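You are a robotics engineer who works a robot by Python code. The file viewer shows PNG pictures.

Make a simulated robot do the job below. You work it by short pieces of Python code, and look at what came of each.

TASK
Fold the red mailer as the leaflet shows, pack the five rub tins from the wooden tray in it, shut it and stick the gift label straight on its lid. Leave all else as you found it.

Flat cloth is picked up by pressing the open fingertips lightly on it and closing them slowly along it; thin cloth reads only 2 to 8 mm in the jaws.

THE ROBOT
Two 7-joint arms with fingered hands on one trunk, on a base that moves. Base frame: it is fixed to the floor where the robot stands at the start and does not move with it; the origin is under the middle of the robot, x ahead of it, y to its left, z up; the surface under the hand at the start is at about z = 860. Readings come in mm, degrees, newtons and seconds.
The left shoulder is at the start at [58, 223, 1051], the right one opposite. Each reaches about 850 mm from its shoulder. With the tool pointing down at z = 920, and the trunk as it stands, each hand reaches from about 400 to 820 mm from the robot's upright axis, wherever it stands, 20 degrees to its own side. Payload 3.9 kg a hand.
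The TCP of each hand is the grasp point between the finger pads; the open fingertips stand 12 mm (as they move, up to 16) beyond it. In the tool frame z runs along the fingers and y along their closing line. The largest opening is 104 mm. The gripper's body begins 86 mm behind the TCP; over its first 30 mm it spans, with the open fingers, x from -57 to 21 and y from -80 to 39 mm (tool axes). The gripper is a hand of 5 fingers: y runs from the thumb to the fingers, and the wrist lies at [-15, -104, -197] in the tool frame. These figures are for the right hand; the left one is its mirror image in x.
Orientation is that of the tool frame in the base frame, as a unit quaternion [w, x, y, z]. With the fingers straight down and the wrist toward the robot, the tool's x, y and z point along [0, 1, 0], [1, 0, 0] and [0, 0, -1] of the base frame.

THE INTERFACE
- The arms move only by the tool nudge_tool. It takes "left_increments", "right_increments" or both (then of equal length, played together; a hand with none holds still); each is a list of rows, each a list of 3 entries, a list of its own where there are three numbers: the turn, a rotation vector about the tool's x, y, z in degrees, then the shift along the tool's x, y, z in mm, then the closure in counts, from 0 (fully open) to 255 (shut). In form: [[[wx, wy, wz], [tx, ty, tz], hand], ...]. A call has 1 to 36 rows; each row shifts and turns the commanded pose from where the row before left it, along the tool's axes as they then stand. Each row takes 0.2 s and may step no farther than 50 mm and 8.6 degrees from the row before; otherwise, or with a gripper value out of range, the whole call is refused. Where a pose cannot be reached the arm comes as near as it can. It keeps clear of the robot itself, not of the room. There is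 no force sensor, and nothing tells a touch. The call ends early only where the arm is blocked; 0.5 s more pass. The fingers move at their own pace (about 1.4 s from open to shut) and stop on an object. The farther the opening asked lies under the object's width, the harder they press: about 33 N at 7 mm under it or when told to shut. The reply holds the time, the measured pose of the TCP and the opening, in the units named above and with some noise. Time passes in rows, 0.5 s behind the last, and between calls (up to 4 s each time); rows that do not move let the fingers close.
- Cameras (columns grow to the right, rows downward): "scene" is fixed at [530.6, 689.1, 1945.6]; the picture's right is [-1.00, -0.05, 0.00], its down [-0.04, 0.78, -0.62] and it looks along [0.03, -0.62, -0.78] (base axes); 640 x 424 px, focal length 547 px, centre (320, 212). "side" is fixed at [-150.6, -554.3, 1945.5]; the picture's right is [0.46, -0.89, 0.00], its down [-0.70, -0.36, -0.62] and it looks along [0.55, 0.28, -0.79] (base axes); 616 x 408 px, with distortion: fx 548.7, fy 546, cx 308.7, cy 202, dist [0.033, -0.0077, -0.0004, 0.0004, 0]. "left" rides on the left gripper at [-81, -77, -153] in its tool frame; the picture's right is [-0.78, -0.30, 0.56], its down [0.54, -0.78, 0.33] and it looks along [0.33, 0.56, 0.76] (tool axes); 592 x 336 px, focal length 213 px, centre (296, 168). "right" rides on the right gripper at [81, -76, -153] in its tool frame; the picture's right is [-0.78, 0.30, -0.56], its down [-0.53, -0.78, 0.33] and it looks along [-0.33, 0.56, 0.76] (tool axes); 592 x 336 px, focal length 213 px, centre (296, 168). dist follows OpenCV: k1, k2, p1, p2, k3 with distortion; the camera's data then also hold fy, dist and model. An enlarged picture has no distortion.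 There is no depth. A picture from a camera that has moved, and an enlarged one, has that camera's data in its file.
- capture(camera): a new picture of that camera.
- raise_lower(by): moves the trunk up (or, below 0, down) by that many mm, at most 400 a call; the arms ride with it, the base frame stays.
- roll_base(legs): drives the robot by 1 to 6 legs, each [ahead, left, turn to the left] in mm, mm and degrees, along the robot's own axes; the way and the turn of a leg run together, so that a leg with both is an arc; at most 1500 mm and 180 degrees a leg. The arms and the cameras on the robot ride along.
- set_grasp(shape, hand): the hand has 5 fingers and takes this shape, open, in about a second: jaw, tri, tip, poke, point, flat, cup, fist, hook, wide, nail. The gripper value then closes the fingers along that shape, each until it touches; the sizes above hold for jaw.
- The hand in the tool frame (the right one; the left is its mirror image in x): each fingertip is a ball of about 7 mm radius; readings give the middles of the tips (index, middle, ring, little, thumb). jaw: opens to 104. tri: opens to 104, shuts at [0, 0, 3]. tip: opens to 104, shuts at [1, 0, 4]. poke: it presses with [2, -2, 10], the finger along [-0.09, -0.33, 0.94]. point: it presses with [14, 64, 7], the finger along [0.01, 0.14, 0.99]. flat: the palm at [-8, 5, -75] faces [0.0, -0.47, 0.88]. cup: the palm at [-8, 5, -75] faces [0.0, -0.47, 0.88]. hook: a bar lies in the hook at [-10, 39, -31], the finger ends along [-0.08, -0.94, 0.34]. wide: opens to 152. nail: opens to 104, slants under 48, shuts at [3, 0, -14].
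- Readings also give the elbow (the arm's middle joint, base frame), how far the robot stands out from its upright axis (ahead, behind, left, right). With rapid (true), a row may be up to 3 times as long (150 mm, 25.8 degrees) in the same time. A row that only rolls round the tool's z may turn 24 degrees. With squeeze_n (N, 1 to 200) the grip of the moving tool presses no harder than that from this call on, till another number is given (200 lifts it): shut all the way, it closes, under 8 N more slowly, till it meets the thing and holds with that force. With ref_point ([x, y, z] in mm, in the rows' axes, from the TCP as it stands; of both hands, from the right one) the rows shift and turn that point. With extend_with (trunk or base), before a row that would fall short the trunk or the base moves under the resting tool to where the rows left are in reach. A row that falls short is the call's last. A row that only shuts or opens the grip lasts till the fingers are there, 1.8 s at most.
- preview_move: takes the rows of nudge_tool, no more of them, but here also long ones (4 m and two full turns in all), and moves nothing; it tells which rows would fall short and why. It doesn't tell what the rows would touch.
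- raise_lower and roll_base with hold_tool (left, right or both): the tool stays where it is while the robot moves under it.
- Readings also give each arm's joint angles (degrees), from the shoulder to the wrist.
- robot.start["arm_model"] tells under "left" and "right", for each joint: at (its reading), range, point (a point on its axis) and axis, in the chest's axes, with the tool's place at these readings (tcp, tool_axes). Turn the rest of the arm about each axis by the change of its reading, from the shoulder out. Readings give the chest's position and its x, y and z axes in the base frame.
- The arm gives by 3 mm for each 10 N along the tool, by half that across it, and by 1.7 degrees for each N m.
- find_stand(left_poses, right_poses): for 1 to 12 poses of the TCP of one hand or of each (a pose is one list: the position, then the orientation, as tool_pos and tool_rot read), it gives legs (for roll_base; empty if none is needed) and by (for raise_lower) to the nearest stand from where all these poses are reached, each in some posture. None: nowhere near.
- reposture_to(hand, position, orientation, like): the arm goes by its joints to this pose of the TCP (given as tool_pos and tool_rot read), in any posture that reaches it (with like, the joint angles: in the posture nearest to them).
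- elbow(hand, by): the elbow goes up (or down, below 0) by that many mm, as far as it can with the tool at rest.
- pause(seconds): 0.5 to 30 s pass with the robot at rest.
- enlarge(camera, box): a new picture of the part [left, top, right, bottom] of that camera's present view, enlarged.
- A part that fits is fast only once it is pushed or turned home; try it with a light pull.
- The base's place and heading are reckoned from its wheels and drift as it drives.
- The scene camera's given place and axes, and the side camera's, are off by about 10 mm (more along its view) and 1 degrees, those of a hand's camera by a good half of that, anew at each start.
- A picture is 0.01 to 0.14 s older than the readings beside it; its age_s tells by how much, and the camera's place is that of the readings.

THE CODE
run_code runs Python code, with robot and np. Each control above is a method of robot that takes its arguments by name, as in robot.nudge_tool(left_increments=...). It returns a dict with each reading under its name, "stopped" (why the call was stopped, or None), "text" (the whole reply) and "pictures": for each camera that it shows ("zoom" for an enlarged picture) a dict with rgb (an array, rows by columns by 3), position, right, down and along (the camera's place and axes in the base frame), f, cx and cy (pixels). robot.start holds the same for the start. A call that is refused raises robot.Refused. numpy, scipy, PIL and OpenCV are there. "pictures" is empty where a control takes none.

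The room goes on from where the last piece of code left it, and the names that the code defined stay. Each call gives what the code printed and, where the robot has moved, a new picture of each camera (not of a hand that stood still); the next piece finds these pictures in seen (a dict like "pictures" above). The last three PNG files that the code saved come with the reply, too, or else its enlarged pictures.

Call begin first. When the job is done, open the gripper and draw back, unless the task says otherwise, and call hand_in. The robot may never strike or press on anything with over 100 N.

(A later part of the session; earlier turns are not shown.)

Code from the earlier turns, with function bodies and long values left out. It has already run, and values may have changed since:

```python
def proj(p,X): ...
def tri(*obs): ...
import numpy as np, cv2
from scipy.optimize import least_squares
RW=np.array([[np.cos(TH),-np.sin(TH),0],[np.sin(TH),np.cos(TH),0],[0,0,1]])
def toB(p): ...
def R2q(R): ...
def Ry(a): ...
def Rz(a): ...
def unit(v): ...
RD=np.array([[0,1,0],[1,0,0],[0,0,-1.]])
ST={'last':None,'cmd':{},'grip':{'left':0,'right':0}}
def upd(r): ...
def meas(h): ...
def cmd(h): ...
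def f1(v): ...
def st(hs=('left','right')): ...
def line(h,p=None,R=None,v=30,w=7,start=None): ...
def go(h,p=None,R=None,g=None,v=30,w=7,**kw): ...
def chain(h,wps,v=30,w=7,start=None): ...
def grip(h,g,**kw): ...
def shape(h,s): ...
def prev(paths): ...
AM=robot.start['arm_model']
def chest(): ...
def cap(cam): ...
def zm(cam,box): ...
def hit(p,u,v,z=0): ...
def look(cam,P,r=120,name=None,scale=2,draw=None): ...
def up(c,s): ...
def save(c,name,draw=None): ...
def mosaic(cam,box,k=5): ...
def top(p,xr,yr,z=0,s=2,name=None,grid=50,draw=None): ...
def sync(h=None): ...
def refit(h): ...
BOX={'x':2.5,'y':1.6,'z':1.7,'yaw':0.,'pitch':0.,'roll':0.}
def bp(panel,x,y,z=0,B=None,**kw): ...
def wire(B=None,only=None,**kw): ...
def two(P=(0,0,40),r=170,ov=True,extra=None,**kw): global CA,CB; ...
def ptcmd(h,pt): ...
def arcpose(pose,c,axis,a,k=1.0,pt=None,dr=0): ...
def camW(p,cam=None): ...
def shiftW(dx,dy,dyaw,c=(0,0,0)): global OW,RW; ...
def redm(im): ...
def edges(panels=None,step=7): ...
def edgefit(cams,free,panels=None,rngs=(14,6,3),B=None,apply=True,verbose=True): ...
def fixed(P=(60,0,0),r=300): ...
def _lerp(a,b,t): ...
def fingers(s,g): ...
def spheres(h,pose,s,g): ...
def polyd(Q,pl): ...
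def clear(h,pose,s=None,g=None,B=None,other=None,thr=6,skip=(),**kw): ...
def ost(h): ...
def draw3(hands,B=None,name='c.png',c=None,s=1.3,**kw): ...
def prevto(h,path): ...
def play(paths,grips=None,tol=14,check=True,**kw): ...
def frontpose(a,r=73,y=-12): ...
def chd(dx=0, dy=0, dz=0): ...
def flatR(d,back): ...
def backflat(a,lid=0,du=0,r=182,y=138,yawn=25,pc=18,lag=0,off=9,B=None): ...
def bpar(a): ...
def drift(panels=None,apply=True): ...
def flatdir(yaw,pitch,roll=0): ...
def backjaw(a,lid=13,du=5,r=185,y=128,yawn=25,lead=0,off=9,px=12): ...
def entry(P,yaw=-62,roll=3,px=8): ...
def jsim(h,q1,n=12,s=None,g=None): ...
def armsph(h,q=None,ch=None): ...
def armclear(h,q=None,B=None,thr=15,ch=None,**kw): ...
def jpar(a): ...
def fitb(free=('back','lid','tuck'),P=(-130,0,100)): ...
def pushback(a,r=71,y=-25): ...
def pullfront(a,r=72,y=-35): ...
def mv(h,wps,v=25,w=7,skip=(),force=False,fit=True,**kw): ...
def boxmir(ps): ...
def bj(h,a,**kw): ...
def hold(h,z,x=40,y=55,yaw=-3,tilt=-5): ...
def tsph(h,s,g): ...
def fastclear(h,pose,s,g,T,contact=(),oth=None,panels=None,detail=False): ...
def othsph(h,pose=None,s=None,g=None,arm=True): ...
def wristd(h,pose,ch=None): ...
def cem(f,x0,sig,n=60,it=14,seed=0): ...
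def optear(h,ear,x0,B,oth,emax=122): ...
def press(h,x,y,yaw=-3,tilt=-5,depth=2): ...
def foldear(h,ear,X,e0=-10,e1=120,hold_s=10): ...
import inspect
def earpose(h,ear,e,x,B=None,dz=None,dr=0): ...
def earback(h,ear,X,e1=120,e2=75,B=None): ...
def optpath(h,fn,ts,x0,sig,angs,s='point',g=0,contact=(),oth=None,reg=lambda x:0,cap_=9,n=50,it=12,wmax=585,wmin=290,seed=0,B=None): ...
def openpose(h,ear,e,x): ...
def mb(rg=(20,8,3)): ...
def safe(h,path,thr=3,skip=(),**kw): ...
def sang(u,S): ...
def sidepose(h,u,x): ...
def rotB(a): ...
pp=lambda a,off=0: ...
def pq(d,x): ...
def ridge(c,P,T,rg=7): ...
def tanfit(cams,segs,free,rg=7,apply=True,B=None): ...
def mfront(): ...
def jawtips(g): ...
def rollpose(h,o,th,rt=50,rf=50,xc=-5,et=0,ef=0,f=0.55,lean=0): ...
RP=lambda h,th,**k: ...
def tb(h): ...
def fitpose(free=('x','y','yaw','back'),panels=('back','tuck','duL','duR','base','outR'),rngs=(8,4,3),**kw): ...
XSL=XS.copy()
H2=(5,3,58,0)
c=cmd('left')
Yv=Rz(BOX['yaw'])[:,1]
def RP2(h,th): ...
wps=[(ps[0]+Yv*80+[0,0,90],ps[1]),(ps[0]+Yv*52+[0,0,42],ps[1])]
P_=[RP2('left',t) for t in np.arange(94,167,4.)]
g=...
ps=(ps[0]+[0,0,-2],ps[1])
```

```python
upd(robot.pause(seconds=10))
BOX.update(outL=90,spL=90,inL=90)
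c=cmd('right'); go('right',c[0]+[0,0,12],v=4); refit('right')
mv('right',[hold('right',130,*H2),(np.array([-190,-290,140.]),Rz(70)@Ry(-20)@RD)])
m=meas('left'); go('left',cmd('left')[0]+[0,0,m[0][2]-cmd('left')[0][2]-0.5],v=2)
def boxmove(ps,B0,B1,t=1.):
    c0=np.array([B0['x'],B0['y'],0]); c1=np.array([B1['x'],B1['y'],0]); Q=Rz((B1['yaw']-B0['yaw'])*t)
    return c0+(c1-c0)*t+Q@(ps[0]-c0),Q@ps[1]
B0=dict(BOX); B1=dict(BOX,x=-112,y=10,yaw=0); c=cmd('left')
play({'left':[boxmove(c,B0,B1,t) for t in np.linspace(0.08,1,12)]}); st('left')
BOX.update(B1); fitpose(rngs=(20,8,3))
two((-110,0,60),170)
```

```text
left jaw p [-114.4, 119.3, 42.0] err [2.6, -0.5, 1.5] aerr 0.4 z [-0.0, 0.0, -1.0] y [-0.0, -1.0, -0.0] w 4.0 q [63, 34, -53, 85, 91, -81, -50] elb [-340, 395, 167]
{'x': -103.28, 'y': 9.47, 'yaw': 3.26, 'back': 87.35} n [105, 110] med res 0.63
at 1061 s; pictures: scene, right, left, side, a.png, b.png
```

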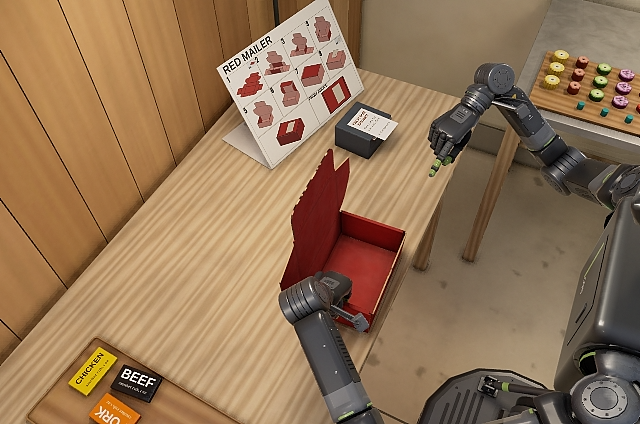

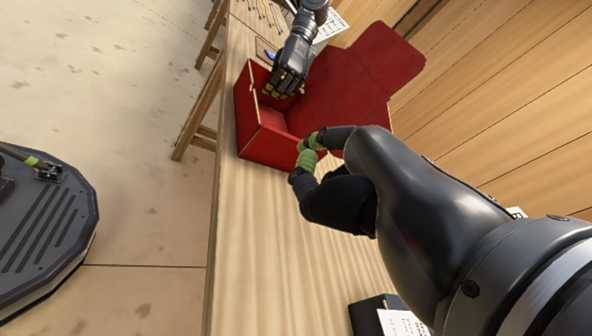

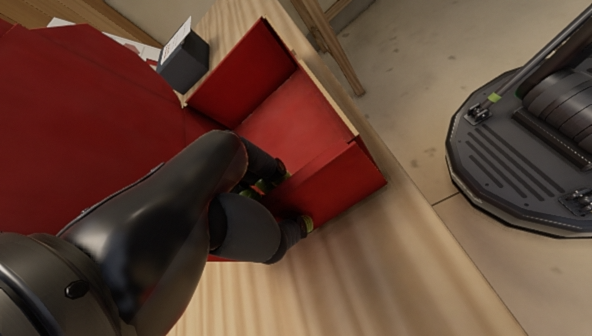

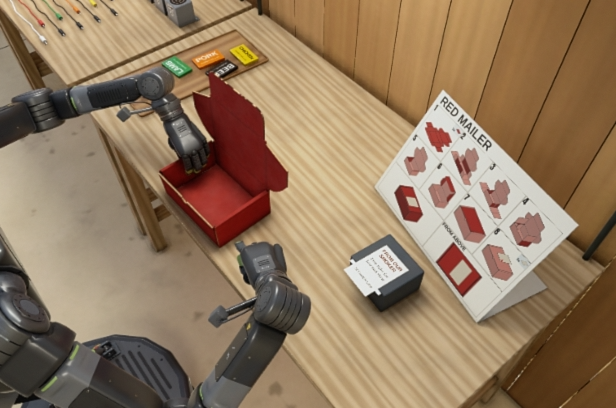

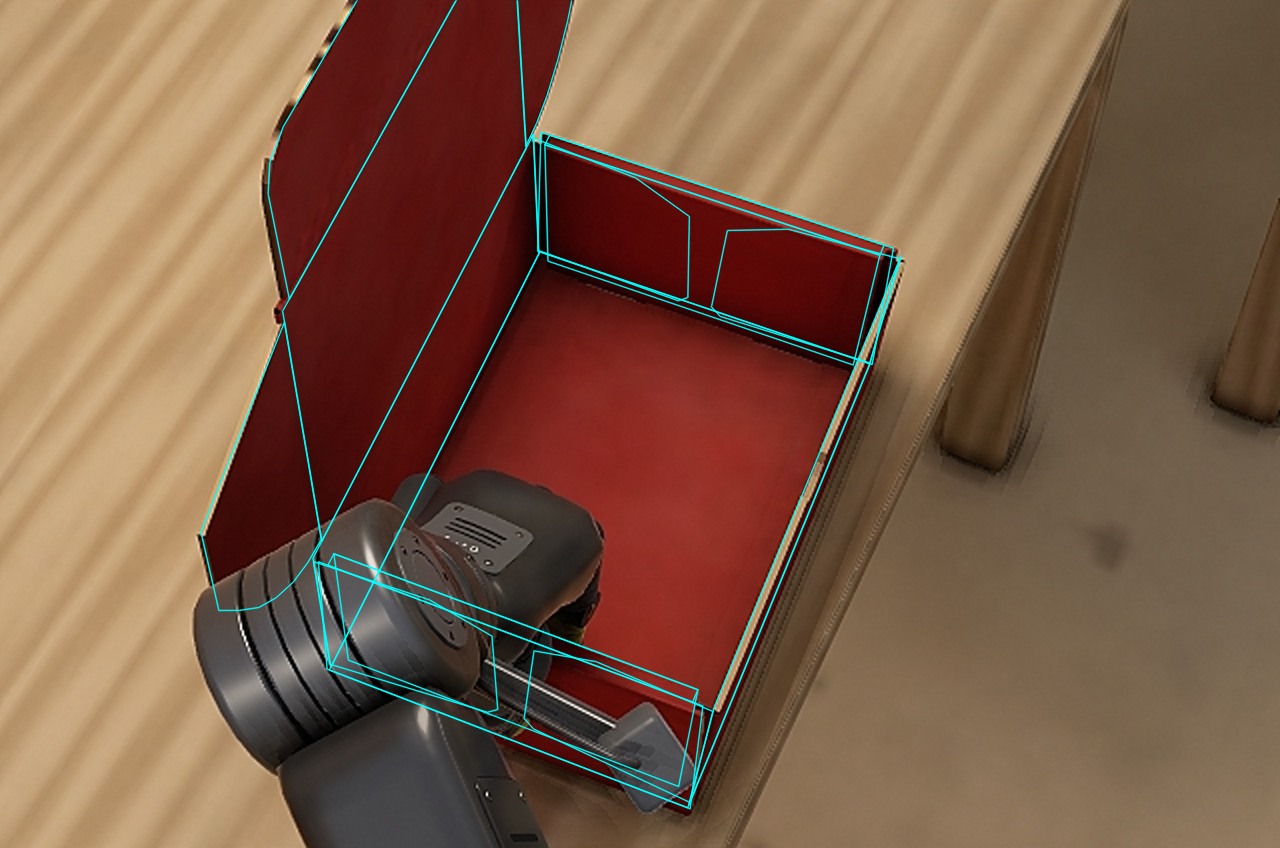

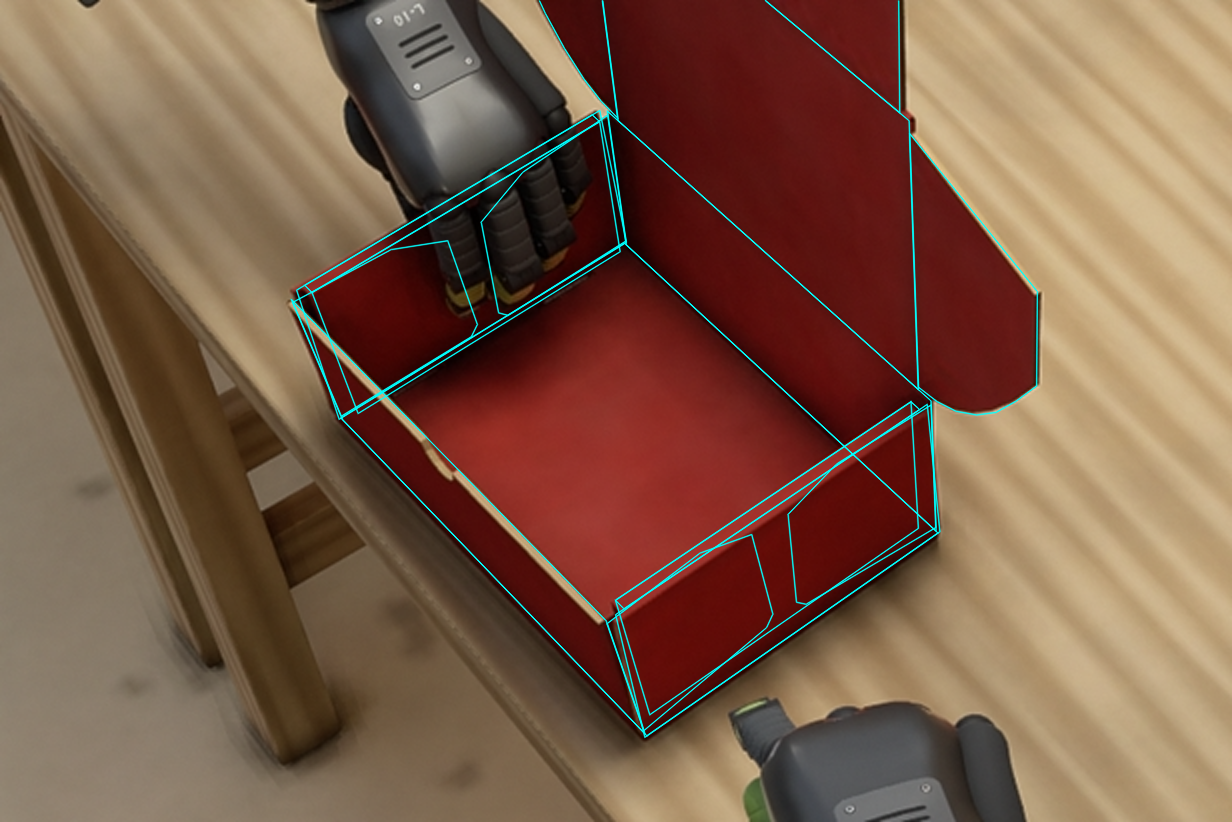

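```python
play({'left':[cmd('left')]*5},{'left':[240,228,215,200,185]})
c=cmd('left'); go('left',c[0]+[0,0,80],v=15); refit('left')
c=cmd('left'); mv('left',[(c[0]+[-70,60,40],Rz(-70)@Ry(-10)@RD)],force=True)
fitpose(panels=('back','tuck','duL','duR','base','outR','outL')); mfront()
look('side',bp('base',0,100,40),70,'c.png')
TA=mosaic('scene',[20,320,190,424],k=6); TB=mosaic('side',[105,25,275,125],k=6)
save(TA,'a.png'); save(TB,'b.png')
```

```text
{'x': -103.41, 'y': 10.41, 'yaw': 2.9, 'back': 87.44} n [141, 141] med res 0.60 
{'front': 85.4} [47, 48] res 0.15
at 1067 s; pictures: scene, left, side, c.png, a.png, b.png
```

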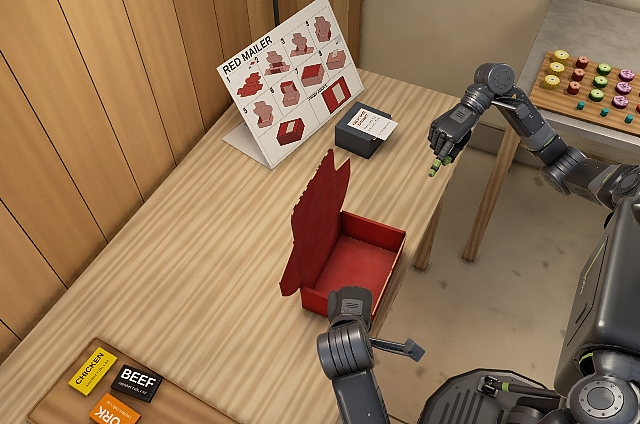

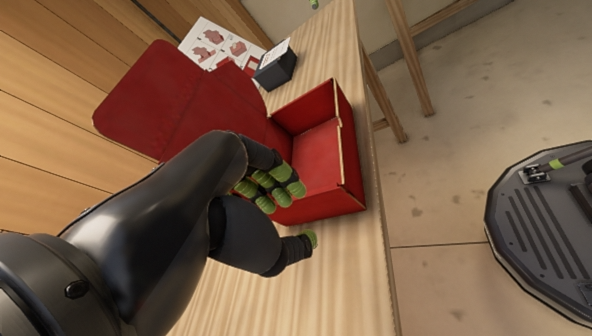

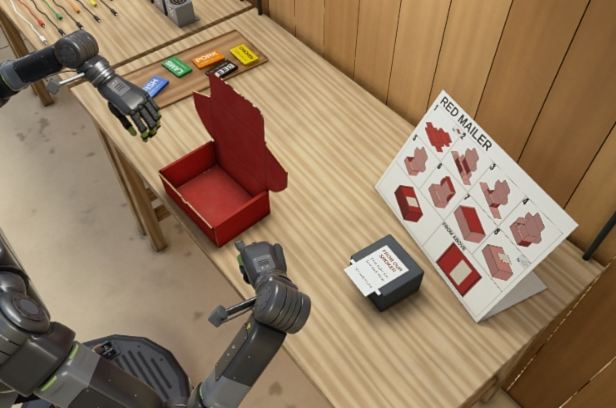

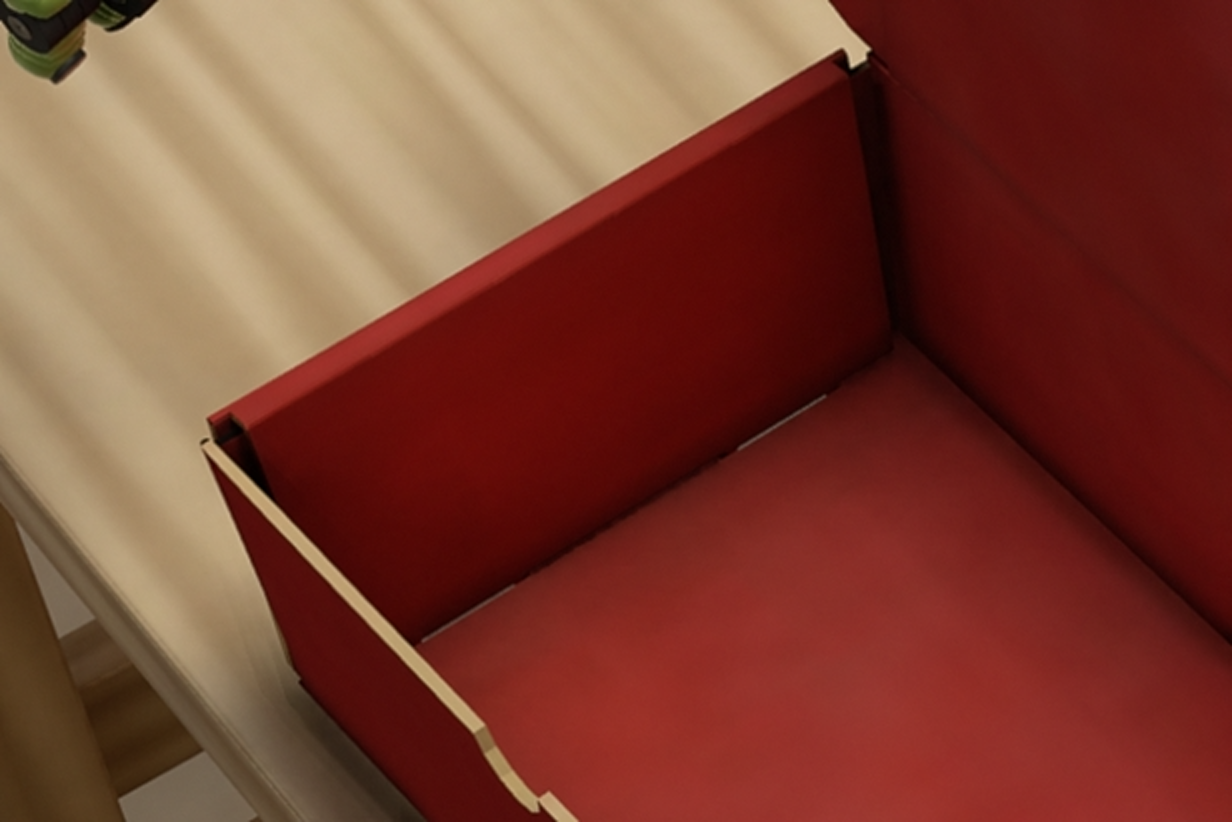

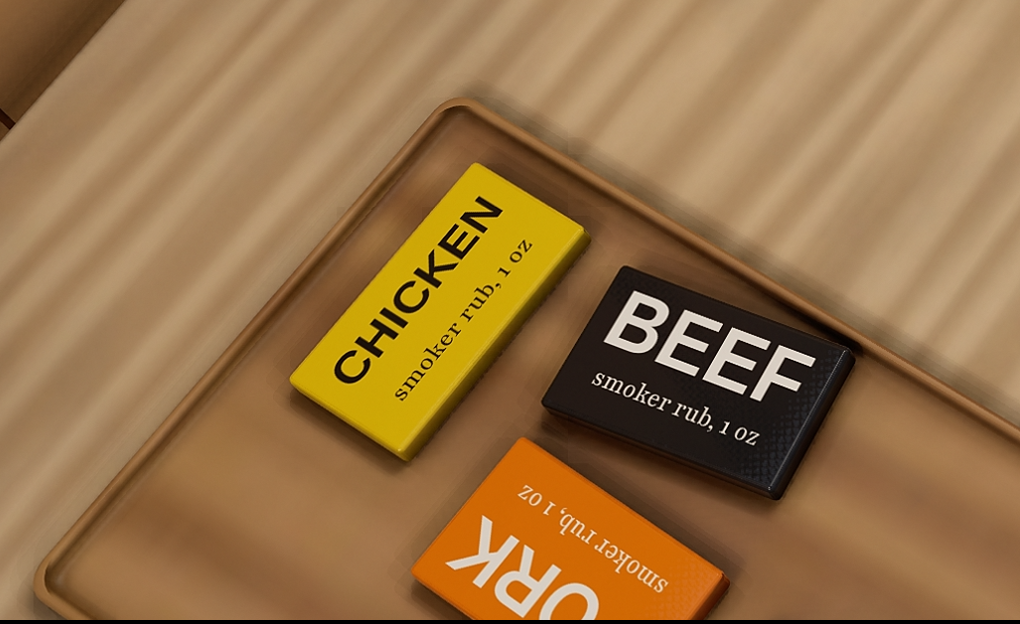

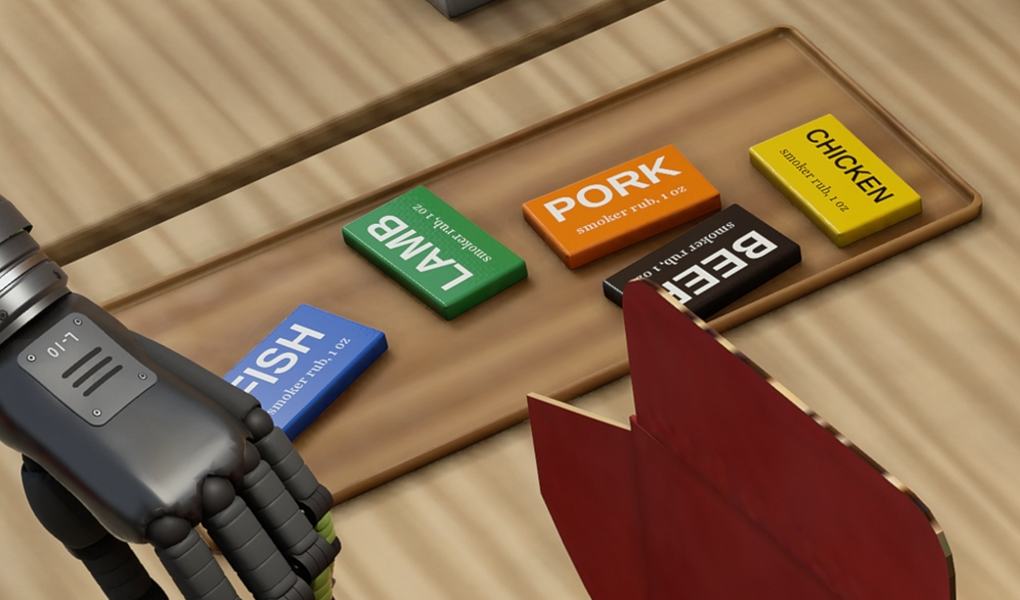

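```python
for a,b in [((474,162),(921,198)),((587,228),(838,233)),((290,378),(831,113)),((402,455),(750,148)),((622,265),(801,243)),((541,402),(736,203)),((777,492),(604,279)),((522,436),(720,194)),((727,570),(569,256)),((412,567),(672,143)),((455,100),(978,203)),((38,575),(785,27))]:
    print(tri((TA,*a),(TB,*b)))
```

```text
(array([304.84438786, 404.99637839,  13.49004257]), [0.1, 0.1])
(array([253.22745386, 406.70555032,  14.79082765]), [0.6, 0.6])
(array([308.71337926, 493.22695007,  14.45570486]), [0.4, 0.4])
(array([258.30612625, 496.35566341,  13.24681191]), [1.1, 1.1])
(array([233.74403993, 411.90403164,  14.8470794 ]), [0.7, 0.7])
(array([227.31188154, 461.87057967,  13.81835064]), [0.3, 0.3])
(array([138.69625494, 450.8124781 ,  14.84528914]), [1.7, 1.7])
(array([225.33889839, 473.73688723,  13.62166019]), [0.1, 0.1])
(array([136.28000798, 478.56864014,  14.65253757]), [0.4, 0.4])
(array([228.16860776, 523.60881031,  15.59528151]), [0.3, 0.3])
(array([329.45862821, 388.64009661,   8.43349355]), [0.4, 0.4])
(array([338.16007374, 579.75298248,   9.88747057]), [0.7, 0.7])
at 1067 s; pictures: none, as the robot has not moved
```

```python
mv('left',[(np.array([-150,250,230.]),Rz(-40)@Ry(-5)@RD)],force=True)
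TB=mosaic('side',[105,25,275,125],k=6); save(TB,'b.png')
print(ST['last']['text'])
def fstand(L=None,R=None):
    f=lambda P:[[float(v) for v in toB(p)]+R2q(RW@Q) for p,Q in P]
    kw={}
    if L: kw['left_poses']=f(L)
    if R: kw['right_poses']=f(R)
    r=robot.find_stand(**kw); return {k:v for k,v in r.items() if k in('legs','by')},r['text'][:300]
print(fstand([(np.array([281,450,14.]),RD),(np.array([281,450,120.]),RD)]))
print(fstand([(np.array([281,450,14.]),RD),(np.array([185,435,14.]),Rz(-80)@RD),(np.array([-100,0,14.]),RD)]))
```

```text
time_s: 1069.5
left_tool_pos: [554.2, 278.0, 1088.4]
left_tool_rot: [0.045, 0.973, 0.224, 0.011]
left_gripper_width: 27.7
left_shape: jaw
left_fingertips: [[-5.9, 21.1, 3.5], [11.1, 21.9, 4.0], [28.0, 22.4, -0.4], [42.2, 24.0, -12.3], [-0.5, -22.0, 2.5]]
left_joint angles: [70.1, 60.8, -38.0, 110.9, 86.9, -81.4, 4.3]
left_elbow: [402.0, 622.5, 1108.0]
right_tool_pos: [297.5, -199.0, 1000.3]
right_tool_rot: [0.064, 0.37, 0.913, 0.16]
right_gripper_width: 0.0
right_shape: point
right_fingertips: [[14.0, 62.9, -0.1], [-10.0, -7.2, -57.5], [-25.3, -9.6, -63.3], [-36.6, -9.7, -66.5], [18.3, 30.9, -27.4]]
right_joint angles: [29.2, 42.3, 10.3, 103.6, -83.8, 98.2, 137.2]
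right_elbow: [-16.3, -228.2, 954.5]
left joints allow a turn about the tool's z of: [160.0, -180.0]
trunk travel left (down, up): [-277.0, 115.0]
robot x, y, heading: [30.1, 237.8, -23.9]
stands out: [529.0, 380.0, 582.0, 517.0]
chest position: [15.8, 245.5, 1161.6]
chest axes: [[0.9126, -0.4059, -0.0496], [0.4064, 0.9137, 0.0001], [0.0453, -0.0202, 0.9988]]
({'legs': [[300.0, 75.0, 0.0]], 'by': 0.0}, 'legs: [[300.0, 75.0, 0.0]]\nby: 0.0')
({'legs': [[300.0, 75.0, 0.0], [0.0, 0.0, -15.0]], 'by': 0.0}, 'legs: [[300.0, 75.0, 0.0], [0.0, 0.0, -15.0]]\nby: 0.0')
at 1069 s; pictures: scene, left, side, b.png
```

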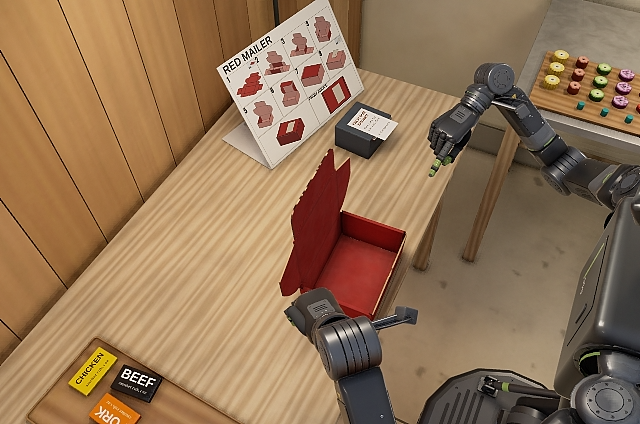

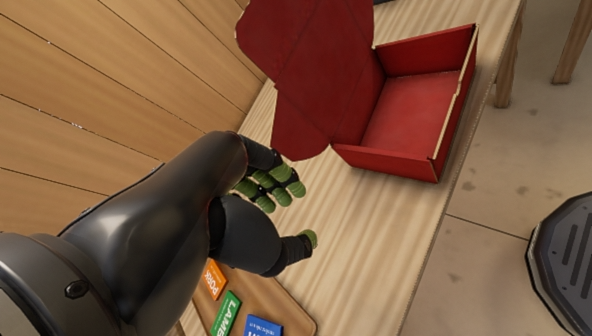

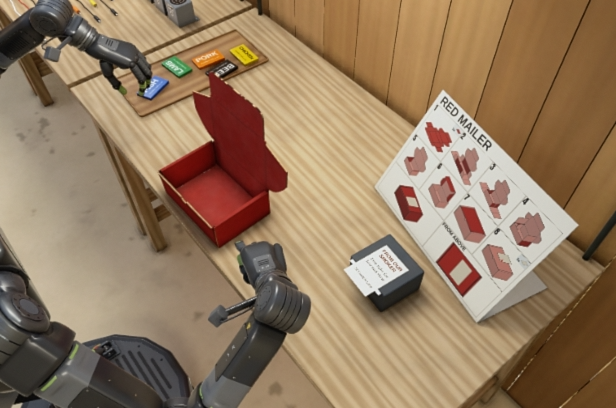

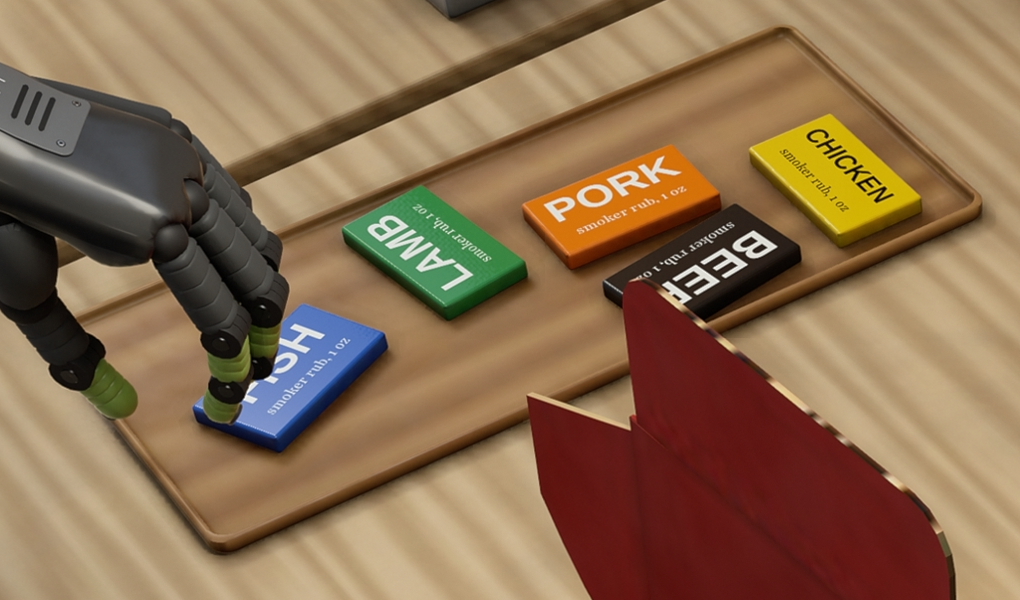

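```python
for p in [(420,184),(527,262),(447,307),(343,226),(302,303),(385,332),(277,438),(193,407)]: print(f1(hit(TB,*p,14.3)))
for p in [(217,548),(70,335)]: print('tray',f1(hit(TB,*p,9)))
a=up(zm('scene',[380,230,640,402]),2); save(a,'a.png')
b=up(zm('side',[0,200,314,408]),2); save(b,'b.png')
print(robot.start['text'])
```

```text
[108.1, 579.3, 14.3]
[117.8, 488.6, 14.3]
[67.7, 483.4, 14.3]
[59.5, 573.9, 14.3]
[12.6, 532.4, 14.3]
[33.7, 486.1, 14.3]
[-47.0, 449.7, 14.3]
[-67.9, 495.9, 14.3]
tray [-105.1, 404.4, 9.0]
tray [-88.0, 590.7, 9.0]
time_s: 0.0
left_tool_pos: [503.1, -20.1, 1095.5]
left_tool_rot: [0.0, 0.707, 0.707, 0.0]
left_gripper_width: 103.6
left_shape: jaw
left_fingertips: [[-6.2, 57.8, 2.8], [10.8, 59.1, 4.0], [27.6, 60.5, -0.3], [42.9, 56.9, -19.3], [0.3, -59.4, 2.5]]
left_joint angles: [114.7, 9.5, -62.8, 89.8, 66.6, -111.5, 70.6]
left_elbow: [369.4, 261.1, 1146.1]
right_tool_pos: [437.9, -416.3, 1140.3]
right_tool_rot: [0.0, 0.707, 0.707, 0.0]
right_gripper_width: 103.9
right_shape: jaw
right_fingertips: [[5.8, 58.1, 3.3], [-10.4, 59.0, 3.6], [-27.6, 58.8, -0.7], [-43.3, 57.1, -18.9], [-0.2, -58.7, 2.5]]
right_joint angles: [105.2, 65.9, -36.4, 97.0, 79.6, -115.3, 22.8]
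right_elbow: [199.1, -517.6, 1080.2]
trunk travel left (down, up): [-175.0, 216.0]
robot x, y, heading: [-1.3, -0.1, 0.1]
stands out: [580.0, 424.0, 327.0, 593.0]
chest position: [19.8, -2.4, 1055.3]
chest axes: [[0.9857, 0.0003, -0.1684], [0.0, 1.0, 0.0019], [0.1684, -0.0019, 0.9857]]
at 1069 s; pictures: a.png, b.png
```

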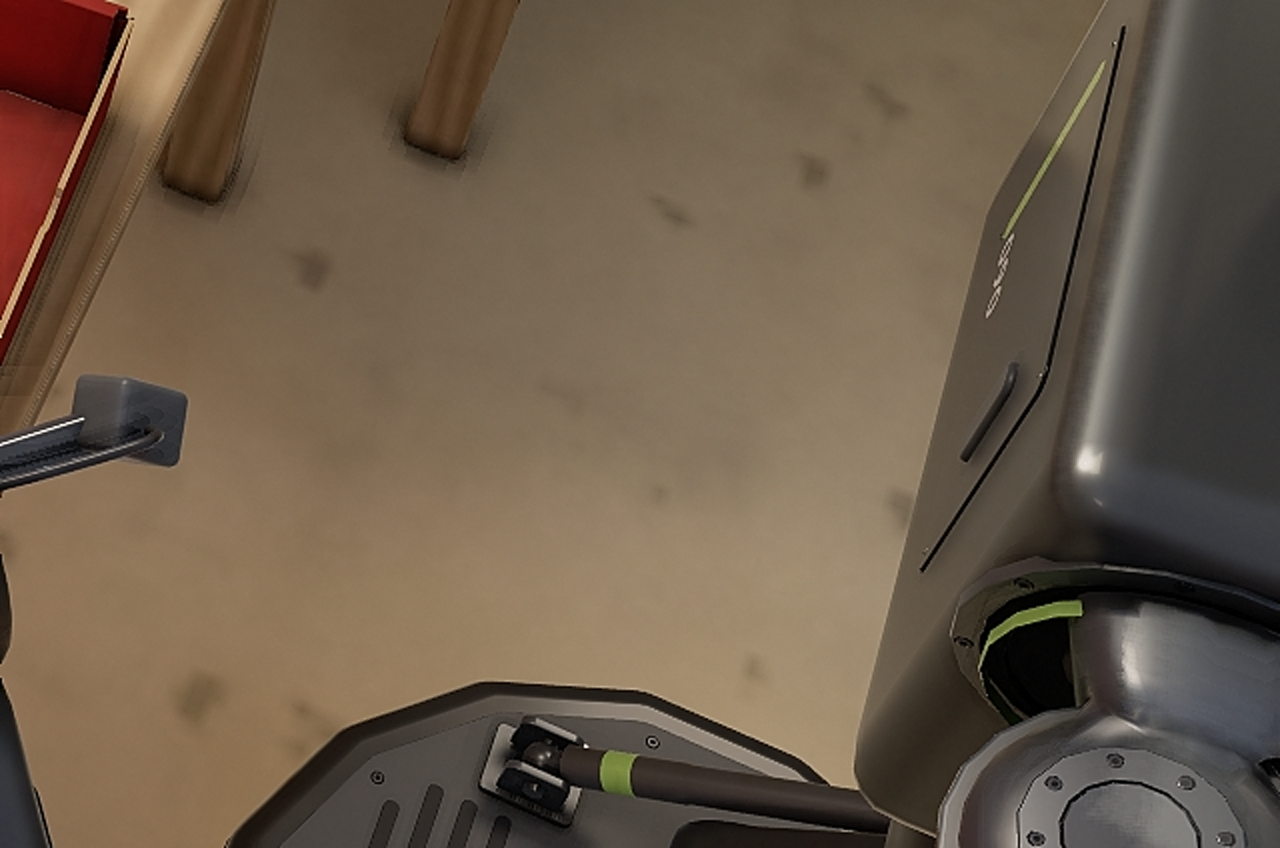

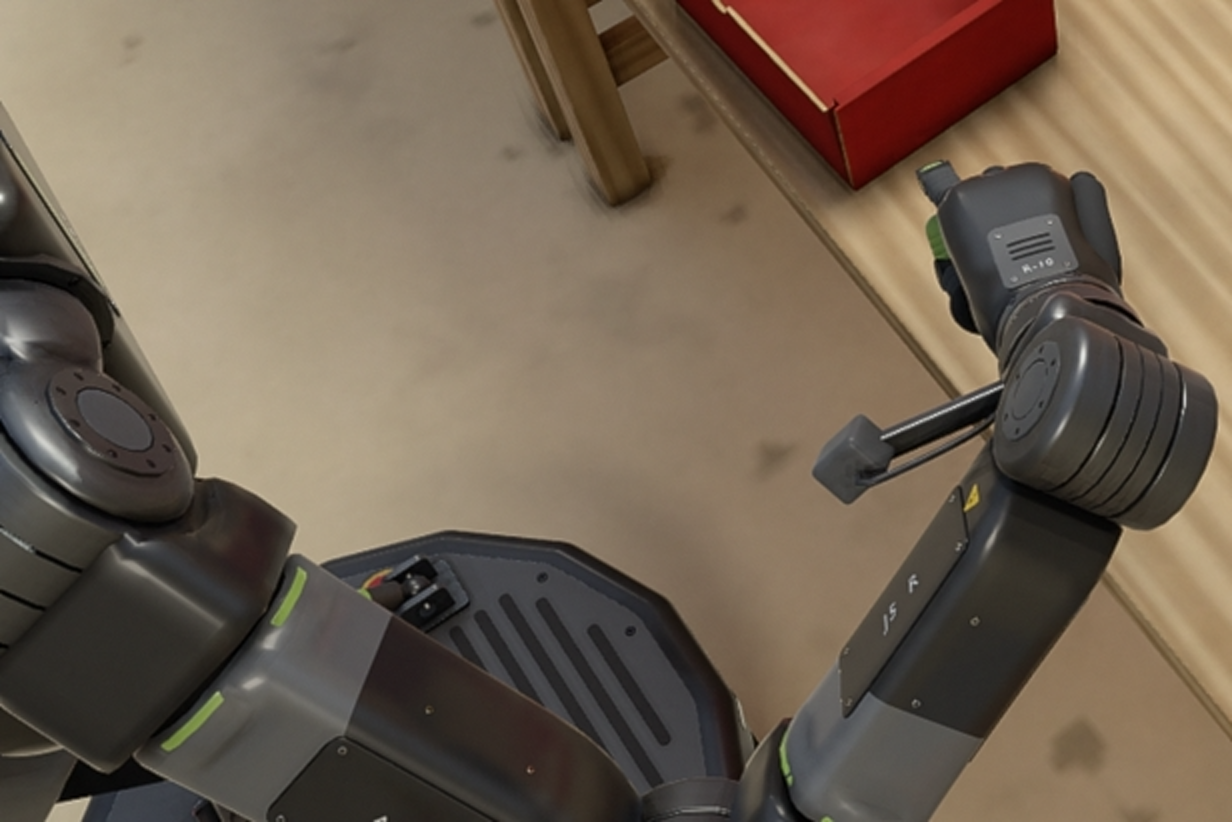

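```python
cp,cR=chest(); print('chest',f1(cp))
s=least_squares(lambda x:np.r_[proj(a,np.array([x[0],cp[1]-x[1],x[2]]))-[988,215],proj(a,np.array([x[0],cp[1]+x[1],x[2]]))-[857,775]],[-480,130,50]); print('torso front bottom',f1(s.x),f1(s.fun))
print('legs',f1(hit(b,620,203,-860)),f1(hit(b,652,180,-860)),f1(hit(a,215,203,-860)),f1(hit(a,165,185,-860)))
for z in(-860+200,-860+280):
    print([f1(hit(a,*p,z)[:2]) for p in [(228,845),(335,722),(485,682),(645,692),(810,765)]],[f1(hit(b,*p,z)[:2]) for p in [(330,560),(445,532),(570,545),(668,600),(735,690)]])
sh=cp+cR@np.array(AM['left']['point'][1]); print('shoulder',f1(sh))
TIN={}
def mk(name,P):
    P=np.array(P,float); c=P.mean(0); e=[P[(i+1)%4]-P[i] for i in range(4)]; L=[np.linalg.norm(v) for v in e]; i=int(np.argmax(L)); d=unit(np.r_[e[i]-e[(i+2)%4],0]); yw=(np.degrees(np.arctan2(d[1],d[0]))+90)%180-90
    TIN[name]=(np.r_[c,14.3],yw); print(name,f1(c),round(yw,1),f1(L))
mk('FISH',[(12.6,532.4),(33.7,486.1),(-47,449.7),(-67.9,495.9)]); mk('LAMB',[(108.1,579.3),(117.8,488.6),(67.7,483.4),(59.5,573.9)])
mk('PORK',[hit(TB,*p,14.3)[:2] for p in [(523,204),(672,143),(720,194),(569,256)]])
mk('BEEF',[hit(TA,*p,14.3)[:2] for p in [(622,265),(857,347),(777,492),(541,402)]])
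mk('CHICKEN',[(304.8,405),(253.2,406.7),(258.3,496.4),(308.7,493.2)])
def tinrect(c,yw,z=None): return np.array([c+Rz(yw)@np.array([sx*45.5,sy*25.5,0]) for sx,sy in[(1,1),(1,-1),(-1,-1),(-1,1),(1,1)]])
top(TB,(-130,360),(360,620),z=14.3,s=2,name='a.png',draw=[tinrect(*v) for v in TIN.values()]);
```

```text
chest [-628.7, 1.2, 301.6]
torso front bottom [-540.9, 129.8, 134.8] [3.3, 0.8, -2.8, -0.7]
legs [-158.4, 588.7, -860.0] [-117.0, 593.0, -860.0] [-161.9, -635.0, -860.0] [-117.8, -633.2, -860.0]
[[-355.4, -51.0], [-391.1, -159.9], [-472.1, -230.8], [-569.6, -271.4], [-679.1, -270.3]] [[-561.3, 281.6], [-473.1, 243.1], [-395.1, 164.7], [-354.7, 68.5], [-351.1, -33.9]]
[[-354.8, -20.2], [-388.8, -124.2], [-466.2, -191.9], [-559.2, -230.6], [-663.7, -229.5]] [[-556.4, 232.0], [-472.3, 195.3], [-397.8, 120.5], [-359.3, 28.7], [-355.9, -68.9]]
shoulder [-590.8, 226.3, 299.7]
FISH [-17.1, 491.0] 24.3 [50.9, 88.5, 50.7, 88.4]
LAMB [88.3, 531.3] -84.4 [91.2, 50.4, 90.9, 48.9]
PORK [183.1, 502.1] -3.8 [88.4, 52.6, 88.3, 51.7]
BEEF [185.1, 431.1] 7.4 [91.0, 51.9, 90.4, 50.5]
CHICKEN [281.2, 450.3] 87.1 [51.6, 89.8, 50.5, 88.3]
at 1069 s; pictures: a.png
```

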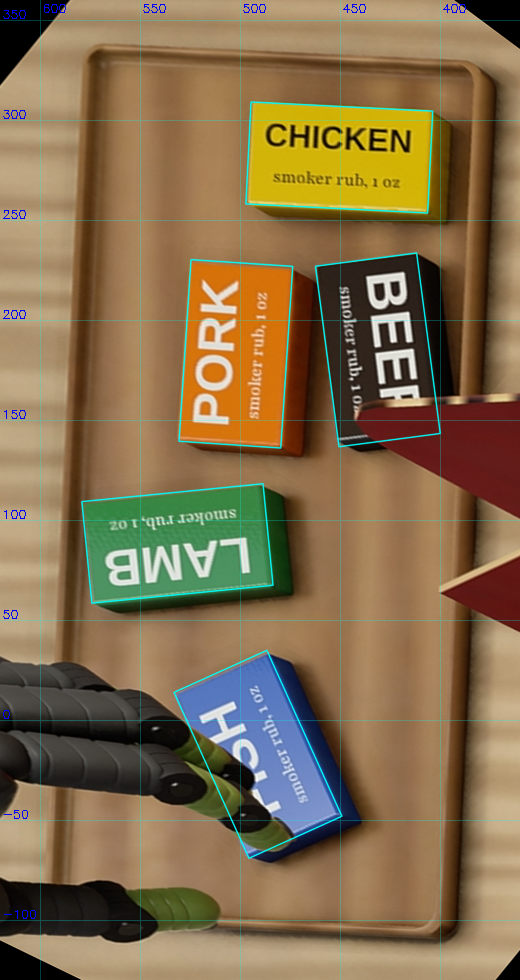

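```python
mv('right',[(np.array([-270,-420,260.]),Rz(50)@Ry(-40)@RD),(np.array([-400,-560,280.]),Rz(10)@Ry(-50)@RD)],fit=False); 
mv('left',[(np.array([-190,340,230.]),Rz(-45)@Ry(-5)@RD)],fit=False); st()
print(prev({'left':line('left',cmd('left')[0]+[30,0,0])}))
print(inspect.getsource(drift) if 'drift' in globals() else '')
```

```text
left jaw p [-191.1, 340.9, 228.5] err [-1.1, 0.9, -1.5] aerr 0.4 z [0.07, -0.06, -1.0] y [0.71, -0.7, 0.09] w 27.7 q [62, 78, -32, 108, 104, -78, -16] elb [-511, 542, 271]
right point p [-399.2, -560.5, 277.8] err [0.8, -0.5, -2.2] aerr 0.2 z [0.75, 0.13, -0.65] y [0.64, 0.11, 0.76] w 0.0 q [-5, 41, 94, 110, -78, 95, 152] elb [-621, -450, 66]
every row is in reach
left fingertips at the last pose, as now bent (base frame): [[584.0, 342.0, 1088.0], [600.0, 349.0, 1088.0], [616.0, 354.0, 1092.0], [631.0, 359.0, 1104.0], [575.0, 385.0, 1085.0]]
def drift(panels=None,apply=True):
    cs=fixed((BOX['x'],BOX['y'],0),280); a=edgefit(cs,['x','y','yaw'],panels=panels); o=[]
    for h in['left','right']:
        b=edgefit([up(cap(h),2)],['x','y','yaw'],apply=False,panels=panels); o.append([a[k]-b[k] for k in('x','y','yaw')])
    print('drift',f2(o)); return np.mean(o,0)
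at 1076 s; pictures: scene, right, left, side
```

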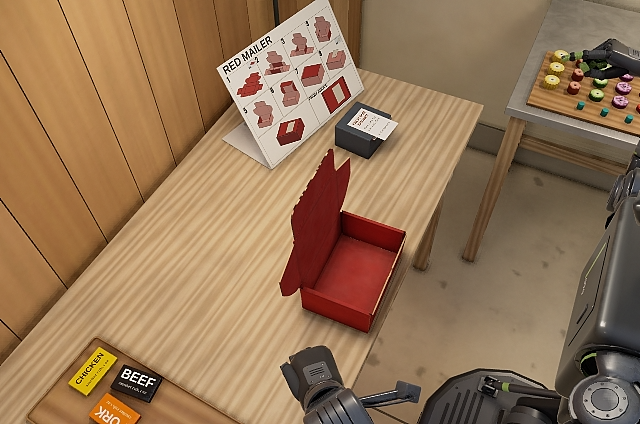

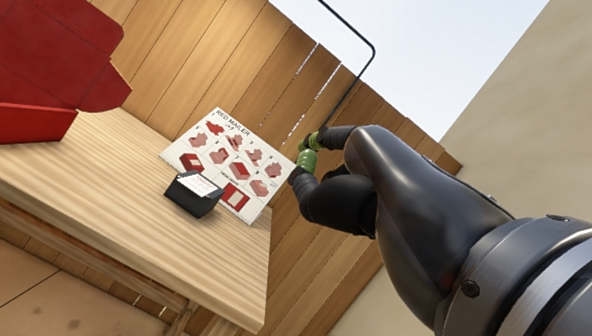

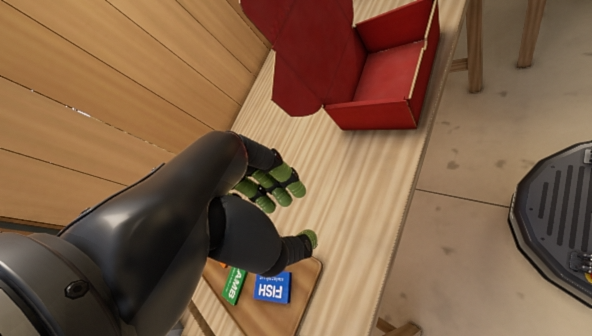

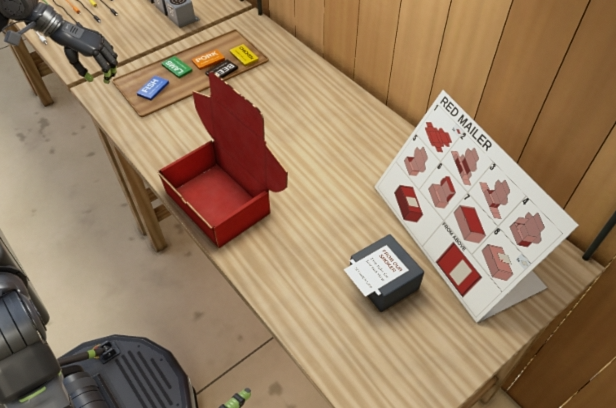

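```python
r=upd(robot.roll_base(legs=[[120,180,0]])); sync(); print(r['stopped'],r['robot x, y, heading'],f1(chest()[0])); st()
```

```text
None [213.4, 354.8, -24.0] [-508.4, 181.6, 301.8]
left jaw p [-69.1, 521.4, 226.7] err [0.0, 0.0, 0.0] aerr 0.0 z [0.07, -0.06, -1.0] y [0.71, -0.7, 0.09] w 27.7 q [62, 78, -32, 108, 104, -78, -16] elb [-389, 718, 273]
right point p [-278.0, -380.1, 277.6] err [0.0, 0.0, 0.0] aerr 0.0 z [0.75, 0.13, -0.65] y [0.64, 0.11, 0.76] w 0.0 q [-5, 41, 94, 110, -78, 95, 152] elb [-500, -273, 68]
at 1078 s; pictures: scene, right, left, side
```

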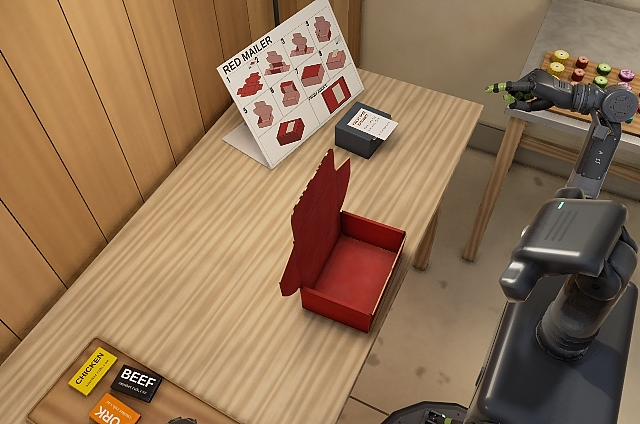

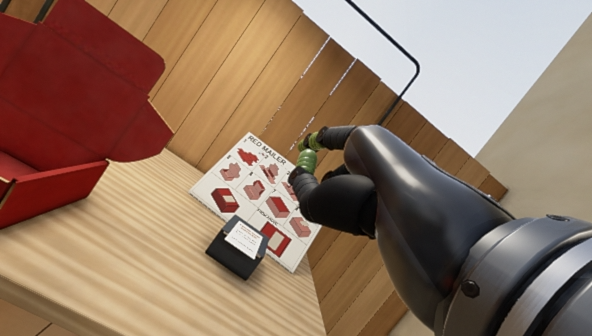

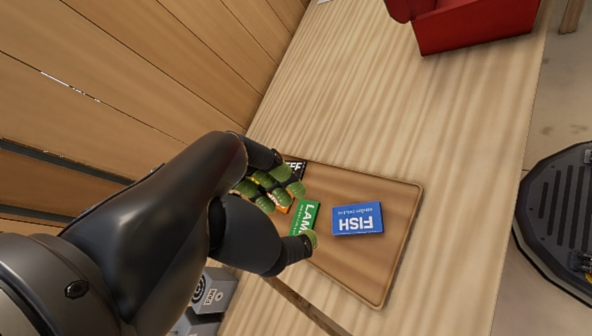

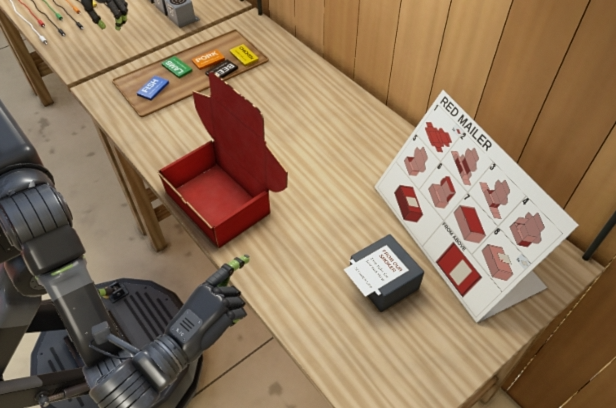

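```python
r=upd(robot.roll_base(legs=[[90,0,0]])); sync(); print(r['stopped'],r['robot x, y, heading'],f1(chest()[0])); st()
L=up(cap('left'),2); save(L,'a.png',[tinrect(*v) for v in TIN.values()]+wire())
top(L,(-130,260),(360,620),z=14.3,s=2,name='b.png',draw=[tinrect(*v) for v in TIN.values()]);
```

```text
None [295.5, 319.9, -23.9] [-422.1, 182.0, 301.6]
left jaw p [18.0, 520.0, 229.7] err [0.0, 0.0, 0.0] aerr 0.0 z [0.07, -0.06, -1.0] y [0.71, -0.7, 0.09] w 27.7 q [62, 78, -32, 108, 104, -78, -16] elb [-298, 721, 272]
right point p [-190.7, -380.9, 278.3] err [0.0, 0.0, 0.0] aerr 0.0 z [0.75, 0.13, -0.65] y [0.64, 0.11, 0.76] w 0.0 q [-5, 41, 94, 110, -78, 95, 152] elb [-414, -271, 66]
at 1080 s; pictures: scene, right, left, side, a.png, b.png
```

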